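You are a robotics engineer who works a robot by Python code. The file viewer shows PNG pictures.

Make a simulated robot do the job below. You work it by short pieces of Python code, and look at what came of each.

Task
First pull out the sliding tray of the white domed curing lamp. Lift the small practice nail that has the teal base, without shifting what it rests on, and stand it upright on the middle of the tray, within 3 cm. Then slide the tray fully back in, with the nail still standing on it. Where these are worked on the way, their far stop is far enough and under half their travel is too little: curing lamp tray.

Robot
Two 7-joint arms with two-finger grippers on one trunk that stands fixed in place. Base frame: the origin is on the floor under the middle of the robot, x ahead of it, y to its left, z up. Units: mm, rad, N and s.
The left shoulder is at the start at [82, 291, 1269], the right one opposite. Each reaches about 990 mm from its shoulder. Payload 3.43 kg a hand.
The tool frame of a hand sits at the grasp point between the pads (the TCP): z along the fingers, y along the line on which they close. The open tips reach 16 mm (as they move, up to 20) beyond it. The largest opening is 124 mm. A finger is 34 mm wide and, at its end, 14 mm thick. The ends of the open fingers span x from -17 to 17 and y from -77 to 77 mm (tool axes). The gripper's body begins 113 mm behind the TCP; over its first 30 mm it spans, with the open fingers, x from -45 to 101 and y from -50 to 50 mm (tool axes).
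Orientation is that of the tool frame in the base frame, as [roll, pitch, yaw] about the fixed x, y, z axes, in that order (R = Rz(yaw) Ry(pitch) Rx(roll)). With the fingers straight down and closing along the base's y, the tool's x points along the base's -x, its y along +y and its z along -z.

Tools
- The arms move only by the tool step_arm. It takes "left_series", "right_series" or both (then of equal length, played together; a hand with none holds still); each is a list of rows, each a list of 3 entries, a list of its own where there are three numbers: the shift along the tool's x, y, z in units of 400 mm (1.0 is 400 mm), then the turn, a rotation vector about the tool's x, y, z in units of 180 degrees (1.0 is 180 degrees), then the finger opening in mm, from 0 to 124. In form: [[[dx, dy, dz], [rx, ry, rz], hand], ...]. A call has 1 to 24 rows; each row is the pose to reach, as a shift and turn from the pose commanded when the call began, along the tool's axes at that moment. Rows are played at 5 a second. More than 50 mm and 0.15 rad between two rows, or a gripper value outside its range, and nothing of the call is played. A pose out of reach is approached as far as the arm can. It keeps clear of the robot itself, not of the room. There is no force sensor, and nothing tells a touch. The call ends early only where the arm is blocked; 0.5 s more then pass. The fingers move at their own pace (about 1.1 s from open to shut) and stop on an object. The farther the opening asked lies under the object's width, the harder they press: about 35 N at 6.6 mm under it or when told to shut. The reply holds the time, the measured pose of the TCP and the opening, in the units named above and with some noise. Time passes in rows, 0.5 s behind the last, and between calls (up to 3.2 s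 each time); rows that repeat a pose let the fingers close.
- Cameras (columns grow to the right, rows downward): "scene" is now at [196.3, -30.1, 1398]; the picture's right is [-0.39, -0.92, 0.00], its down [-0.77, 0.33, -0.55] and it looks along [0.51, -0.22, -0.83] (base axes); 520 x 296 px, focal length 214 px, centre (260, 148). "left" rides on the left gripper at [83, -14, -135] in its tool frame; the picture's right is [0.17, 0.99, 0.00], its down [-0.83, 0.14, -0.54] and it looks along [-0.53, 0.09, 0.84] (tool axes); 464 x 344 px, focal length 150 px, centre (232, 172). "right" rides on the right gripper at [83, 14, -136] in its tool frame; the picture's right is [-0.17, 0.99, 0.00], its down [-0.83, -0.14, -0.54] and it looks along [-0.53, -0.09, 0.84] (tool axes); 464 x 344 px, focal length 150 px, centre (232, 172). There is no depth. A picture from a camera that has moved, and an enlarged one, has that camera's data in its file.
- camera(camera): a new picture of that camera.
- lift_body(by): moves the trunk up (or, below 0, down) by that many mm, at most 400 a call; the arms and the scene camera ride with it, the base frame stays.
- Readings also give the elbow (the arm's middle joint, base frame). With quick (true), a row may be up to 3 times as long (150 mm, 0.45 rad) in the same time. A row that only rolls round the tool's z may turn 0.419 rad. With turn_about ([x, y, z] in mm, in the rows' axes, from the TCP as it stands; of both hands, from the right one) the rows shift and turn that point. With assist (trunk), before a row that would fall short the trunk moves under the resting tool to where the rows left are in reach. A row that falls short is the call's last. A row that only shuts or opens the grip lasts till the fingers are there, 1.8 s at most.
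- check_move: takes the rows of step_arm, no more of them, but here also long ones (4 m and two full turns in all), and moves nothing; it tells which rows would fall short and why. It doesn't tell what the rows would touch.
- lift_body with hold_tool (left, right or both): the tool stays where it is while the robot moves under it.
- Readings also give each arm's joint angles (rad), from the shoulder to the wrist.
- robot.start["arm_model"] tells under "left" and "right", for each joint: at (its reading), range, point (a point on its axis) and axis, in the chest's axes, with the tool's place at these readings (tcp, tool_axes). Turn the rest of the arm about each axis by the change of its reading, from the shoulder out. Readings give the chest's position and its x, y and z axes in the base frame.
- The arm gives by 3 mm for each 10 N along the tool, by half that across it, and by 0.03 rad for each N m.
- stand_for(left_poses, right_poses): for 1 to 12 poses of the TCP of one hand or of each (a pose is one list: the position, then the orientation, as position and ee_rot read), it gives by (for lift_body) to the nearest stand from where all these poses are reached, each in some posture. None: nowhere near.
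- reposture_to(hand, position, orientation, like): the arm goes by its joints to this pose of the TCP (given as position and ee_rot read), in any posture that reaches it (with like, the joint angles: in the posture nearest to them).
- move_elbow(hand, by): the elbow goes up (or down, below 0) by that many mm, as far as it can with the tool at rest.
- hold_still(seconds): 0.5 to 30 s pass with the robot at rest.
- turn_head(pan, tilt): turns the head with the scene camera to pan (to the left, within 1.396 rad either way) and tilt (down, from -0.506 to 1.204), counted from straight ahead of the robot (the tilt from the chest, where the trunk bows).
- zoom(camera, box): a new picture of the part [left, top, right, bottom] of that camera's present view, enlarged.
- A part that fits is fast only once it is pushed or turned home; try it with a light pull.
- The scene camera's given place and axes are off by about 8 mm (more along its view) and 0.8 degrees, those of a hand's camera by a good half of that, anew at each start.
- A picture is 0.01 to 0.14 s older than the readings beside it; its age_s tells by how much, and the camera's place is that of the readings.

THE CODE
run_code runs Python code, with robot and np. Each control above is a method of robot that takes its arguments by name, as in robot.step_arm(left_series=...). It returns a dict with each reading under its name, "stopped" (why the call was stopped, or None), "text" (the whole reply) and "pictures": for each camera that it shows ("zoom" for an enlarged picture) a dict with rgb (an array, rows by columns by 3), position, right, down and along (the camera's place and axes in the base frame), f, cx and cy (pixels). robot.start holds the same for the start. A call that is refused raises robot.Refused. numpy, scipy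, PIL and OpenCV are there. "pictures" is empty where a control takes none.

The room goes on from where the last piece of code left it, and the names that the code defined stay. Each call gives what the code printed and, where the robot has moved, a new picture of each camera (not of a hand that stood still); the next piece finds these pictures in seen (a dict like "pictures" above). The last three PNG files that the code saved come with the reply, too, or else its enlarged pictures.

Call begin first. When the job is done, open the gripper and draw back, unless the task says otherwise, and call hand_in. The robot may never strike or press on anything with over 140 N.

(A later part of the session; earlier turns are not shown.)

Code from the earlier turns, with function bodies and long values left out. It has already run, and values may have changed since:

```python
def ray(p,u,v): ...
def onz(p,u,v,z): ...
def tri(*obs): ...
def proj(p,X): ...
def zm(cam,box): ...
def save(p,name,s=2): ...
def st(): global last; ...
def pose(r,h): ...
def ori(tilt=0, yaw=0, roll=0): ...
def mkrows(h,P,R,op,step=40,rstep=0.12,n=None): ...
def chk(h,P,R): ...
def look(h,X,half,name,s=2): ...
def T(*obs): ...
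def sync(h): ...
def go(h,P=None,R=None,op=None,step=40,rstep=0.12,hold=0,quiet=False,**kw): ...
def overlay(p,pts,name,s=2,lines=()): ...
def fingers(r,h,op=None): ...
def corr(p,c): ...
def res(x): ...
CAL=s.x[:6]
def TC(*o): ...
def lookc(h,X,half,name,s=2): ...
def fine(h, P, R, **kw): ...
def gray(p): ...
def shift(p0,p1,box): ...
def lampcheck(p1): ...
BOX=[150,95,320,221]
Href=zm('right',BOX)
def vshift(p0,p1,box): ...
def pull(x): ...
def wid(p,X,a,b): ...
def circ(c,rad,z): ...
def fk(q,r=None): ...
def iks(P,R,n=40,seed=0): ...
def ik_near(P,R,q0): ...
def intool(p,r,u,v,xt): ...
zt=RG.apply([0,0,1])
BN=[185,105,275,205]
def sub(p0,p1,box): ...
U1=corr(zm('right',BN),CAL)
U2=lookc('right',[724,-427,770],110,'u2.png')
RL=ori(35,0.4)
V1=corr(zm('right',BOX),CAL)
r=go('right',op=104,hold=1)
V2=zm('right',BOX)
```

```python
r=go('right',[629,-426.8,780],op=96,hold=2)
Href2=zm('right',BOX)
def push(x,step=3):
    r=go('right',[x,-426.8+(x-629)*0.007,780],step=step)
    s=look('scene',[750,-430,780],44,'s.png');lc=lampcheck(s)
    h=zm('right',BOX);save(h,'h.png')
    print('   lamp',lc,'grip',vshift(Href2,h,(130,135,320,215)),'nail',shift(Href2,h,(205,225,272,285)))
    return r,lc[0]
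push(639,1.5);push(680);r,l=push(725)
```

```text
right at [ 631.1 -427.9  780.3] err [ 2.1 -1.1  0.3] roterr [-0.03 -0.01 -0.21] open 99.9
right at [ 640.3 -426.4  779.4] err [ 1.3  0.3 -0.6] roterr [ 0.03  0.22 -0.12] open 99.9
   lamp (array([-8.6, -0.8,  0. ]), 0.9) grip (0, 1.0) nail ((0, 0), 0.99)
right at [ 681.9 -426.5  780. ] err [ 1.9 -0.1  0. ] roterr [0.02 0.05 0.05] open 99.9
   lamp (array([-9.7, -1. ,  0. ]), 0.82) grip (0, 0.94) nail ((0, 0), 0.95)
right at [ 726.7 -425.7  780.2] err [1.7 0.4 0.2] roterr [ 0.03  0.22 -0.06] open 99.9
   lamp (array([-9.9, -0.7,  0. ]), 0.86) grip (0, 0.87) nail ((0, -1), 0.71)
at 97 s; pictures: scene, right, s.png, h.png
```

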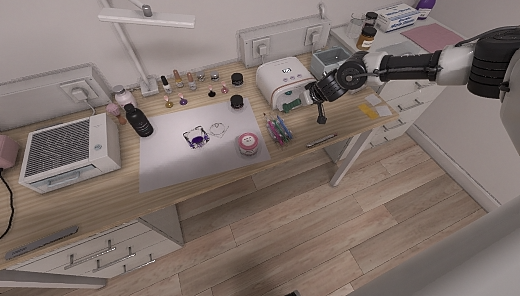

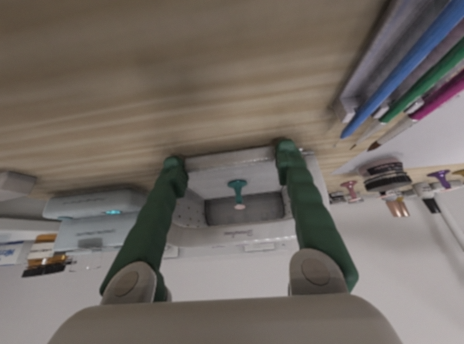

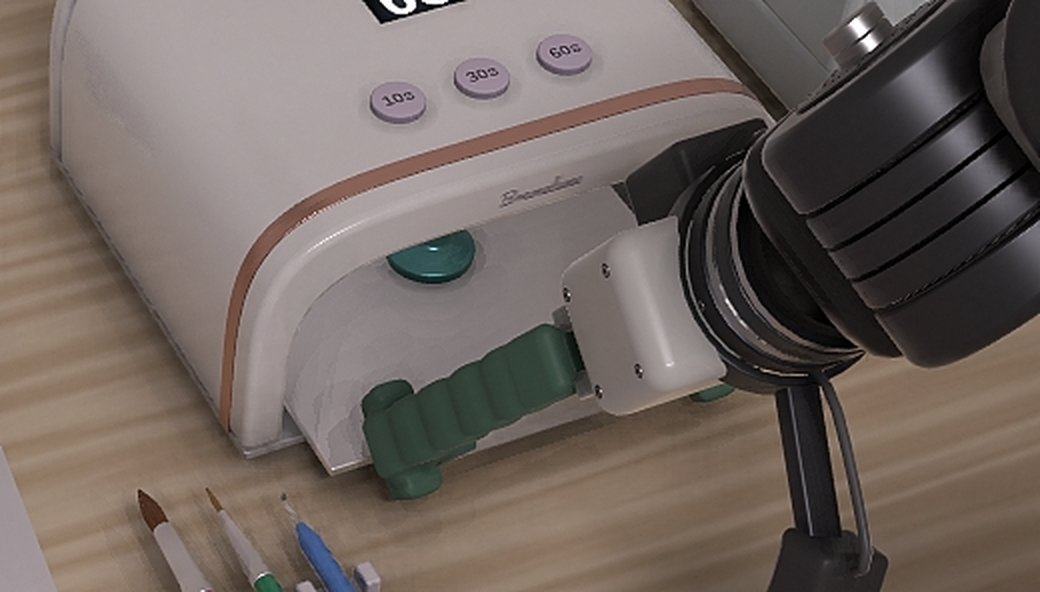

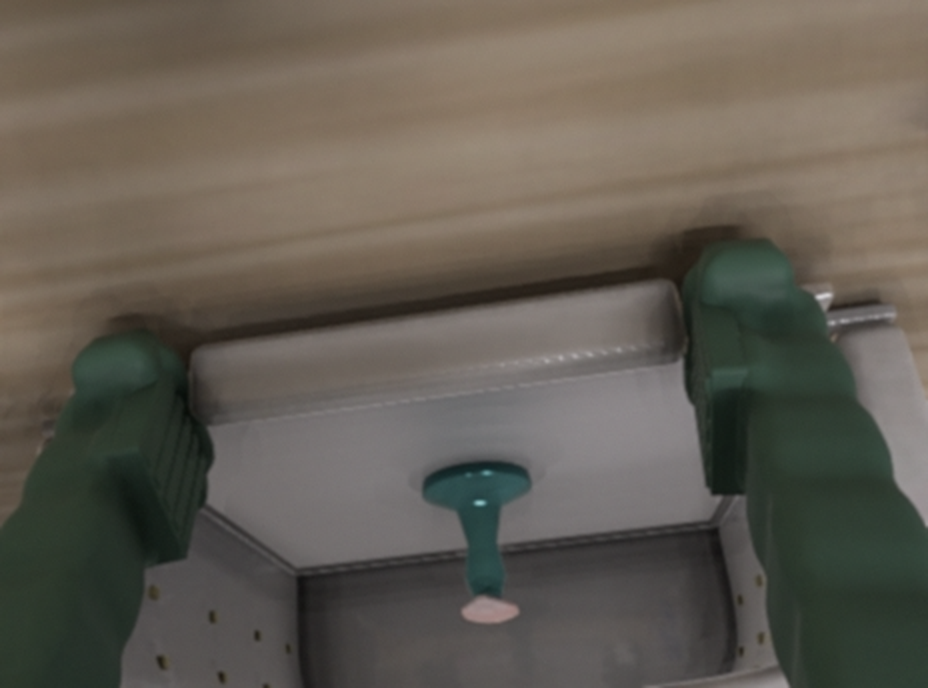

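```python
for x in (740,746,750,753):
    r,l=push(x,1.5)
    if r['stopped'] or l[0]>-3 or x-r['right_position'][0]>2.5: break
```

```text
right at [ 740.9 -426.8  780.6] err [ 0.9 -0.8  0.6] roterr [ 0.03  0.22 -0.06] open 99.9
   lamp (array([-9.3, -1.2,  0. ]), 0.94) grip (0, 0.85) nail ((0, -1), 0.62)
right at [ 747.  -426.1  779.3] err [ 1.  -0.1 -0.7] roterr [ 0.03  0.22 -0.06] open 99.9
   lamp (array([-7.5, -0.7,  0. ]), 0.9) grip (0, 0.86) nail ((-90, 54), 0.62)
right at [ 749.9 -425.7  780.5] err [-0.1  0.3  0.5] roterr [-0.03  0.22  0.07] open 99.9
   lamp (array([-4.4, -0.8,  0. ]), 0.93) grip (0, 0.84) nail ((-90, 53), 0.61)
right at [ 754.7 -426.2  781. ] err [ 1.7 -0.3  1. ] roterr [ 0.07  0.16 -0.08] open 99.9
   lamp (array([ 0.7, -1.2,  0. ]), 0.91) grip (0, 0.84) nail ((-89, 53), 0.61)
at 103 s; pictures: scene, right, s.png, h.png
```

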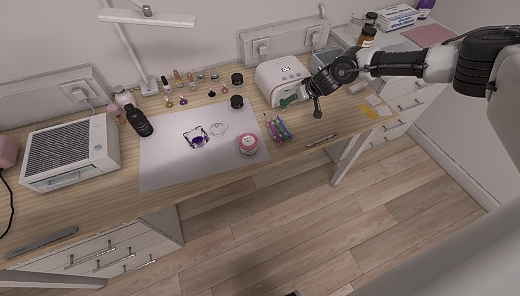

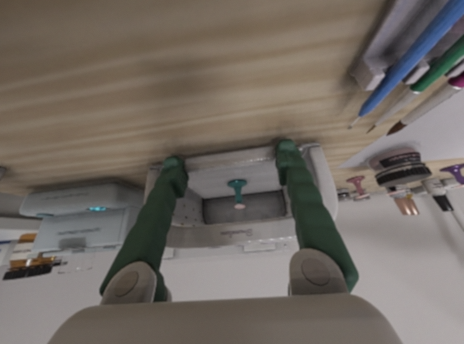

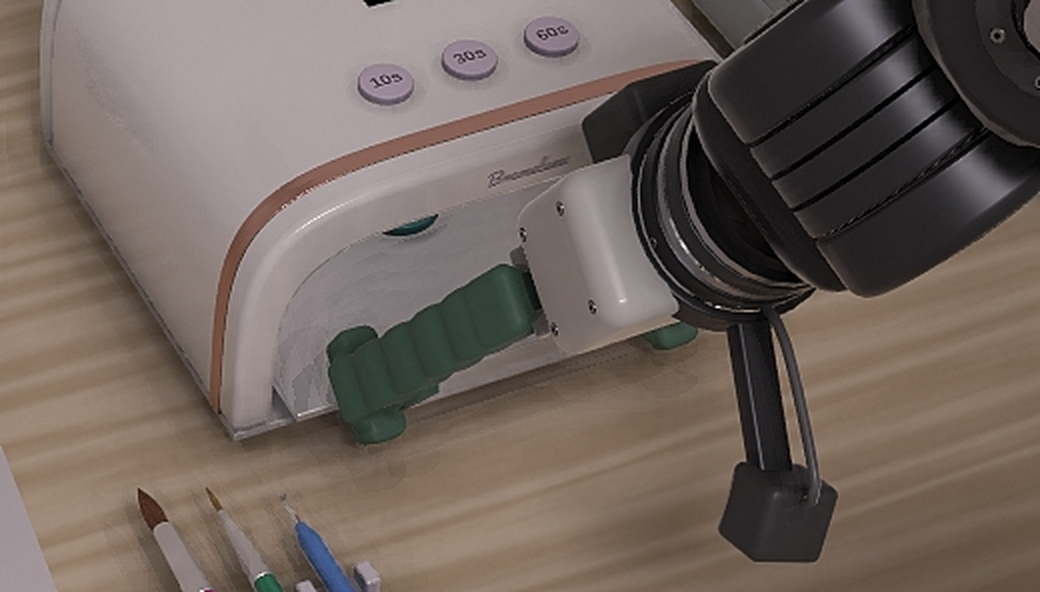

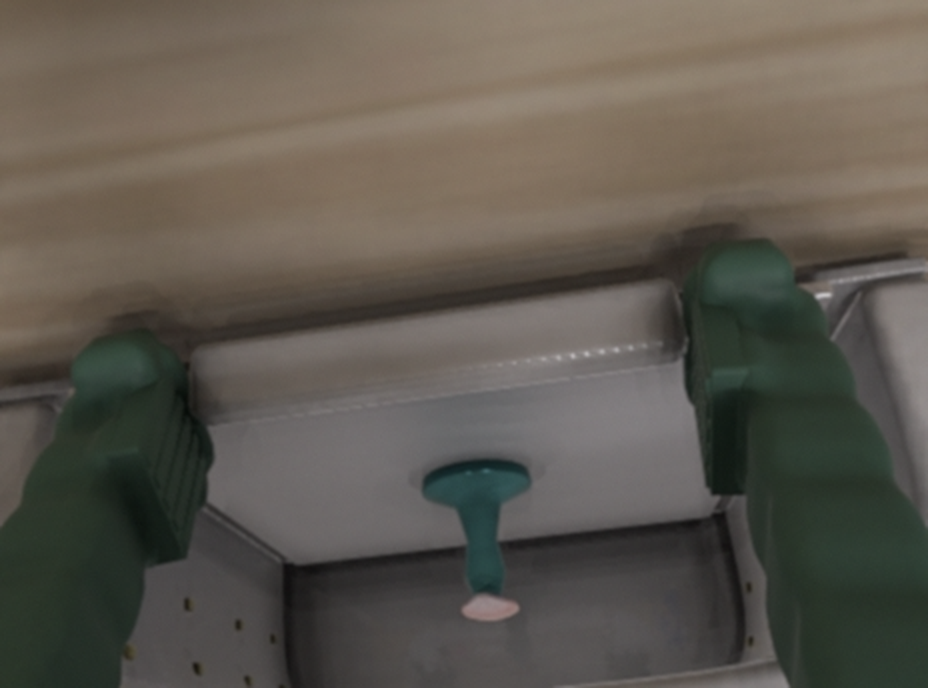

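```python
r=go('right',op=116,hold=1)
r=go('right',[715,-426,815],step=8)
Z1=lookc('right',[800,-426,780],80,'z1.png')
r=go('right',[640,-430,900],ori(30),op=124,step=25)
r=go('right',[520,-500,1020],ori(25))
r=st()
Z2=zm('scene',[255,70,335,115]);save(Z2,'z2.png')
Z3=zm('scene',[150,60,290,170]);save(Z3,'z3.png')
```

```text
right at [ 755.1 -425.7  780.8] err [2.1 0.2 0.8] roterr [ 0.07  0.16 -0.08] open 116.1
right at [ 717.  -426.3  815. ] err [ 2.  -0.3  0. ] roterr [-0.12  0.11 -0.05] open 116.1
right at [ 640.5 -429.4  900. ] err [0.5 0.6 0. ] roterr [ 0.23 -0.25  0.22] open 124.2
right at [ 522.4 -500.6 1019.5] err [ 2.4 -0.6 -0.5] roterr [ 0.03 -0.15  0.16] open 124.2
at 109 s; pictures: scene, right, z1.png, z2.png, z3.png
```

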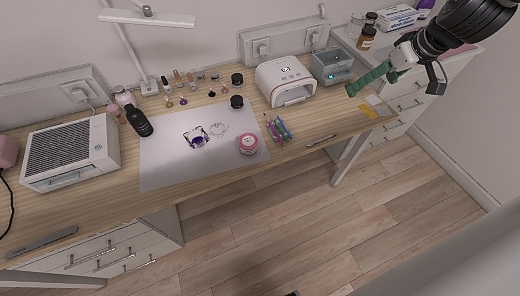

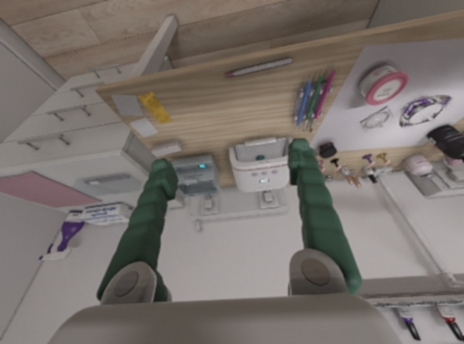

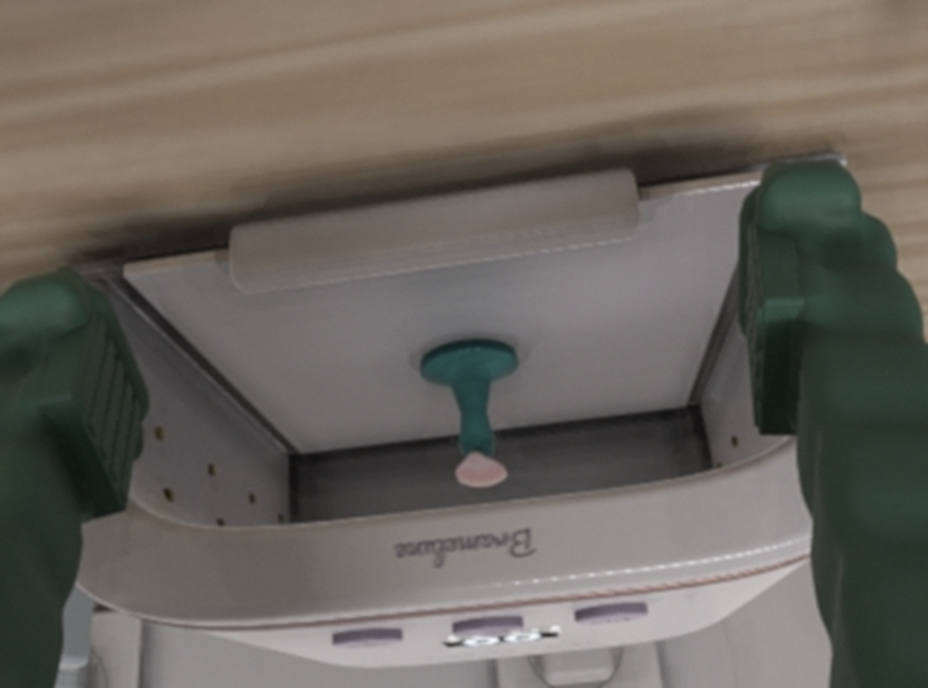

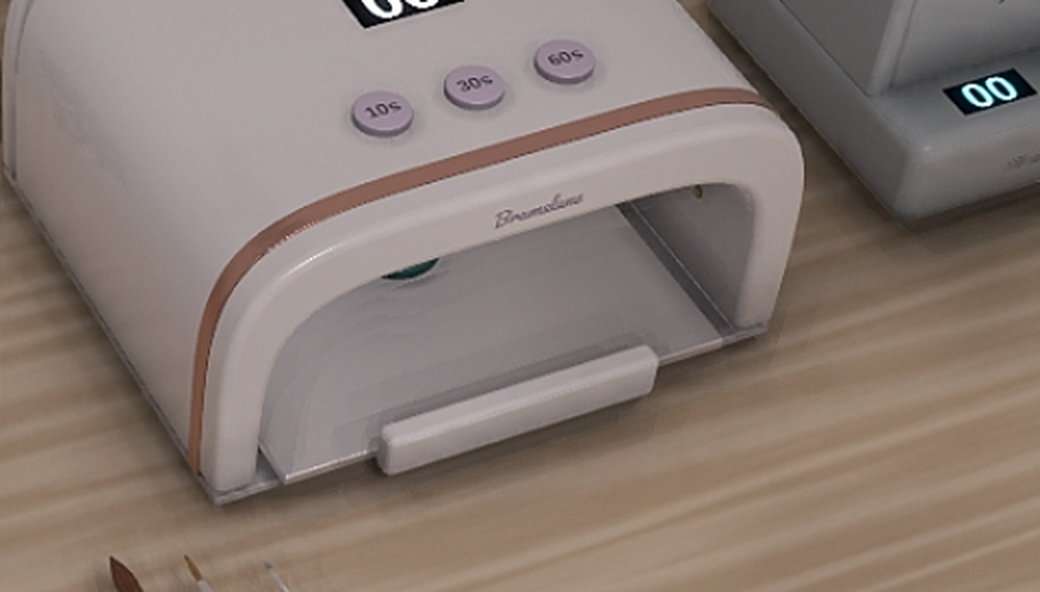

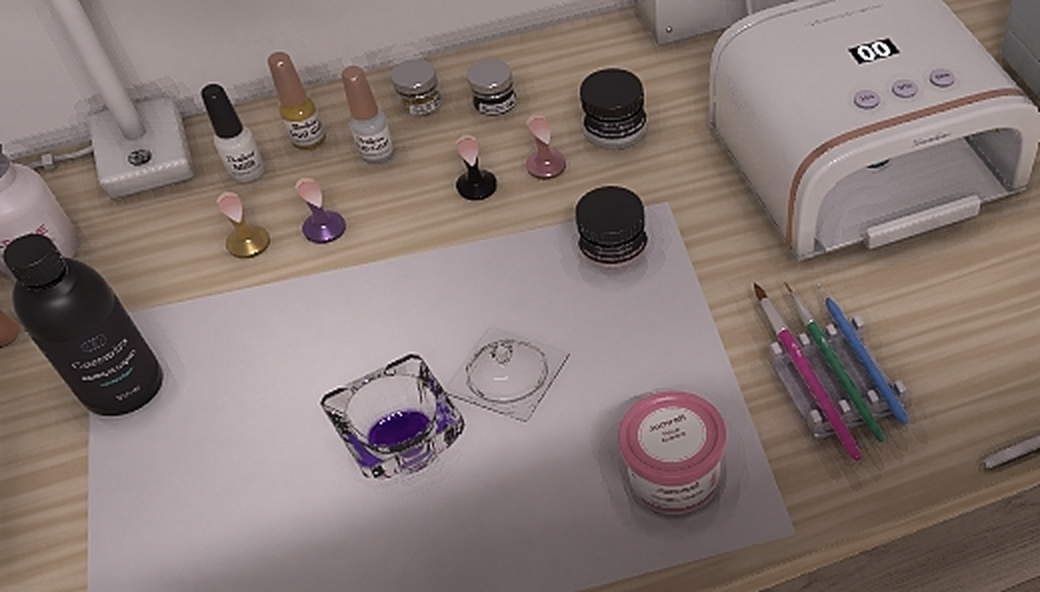

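Request:
hand_in()

```text
Handed in.
```

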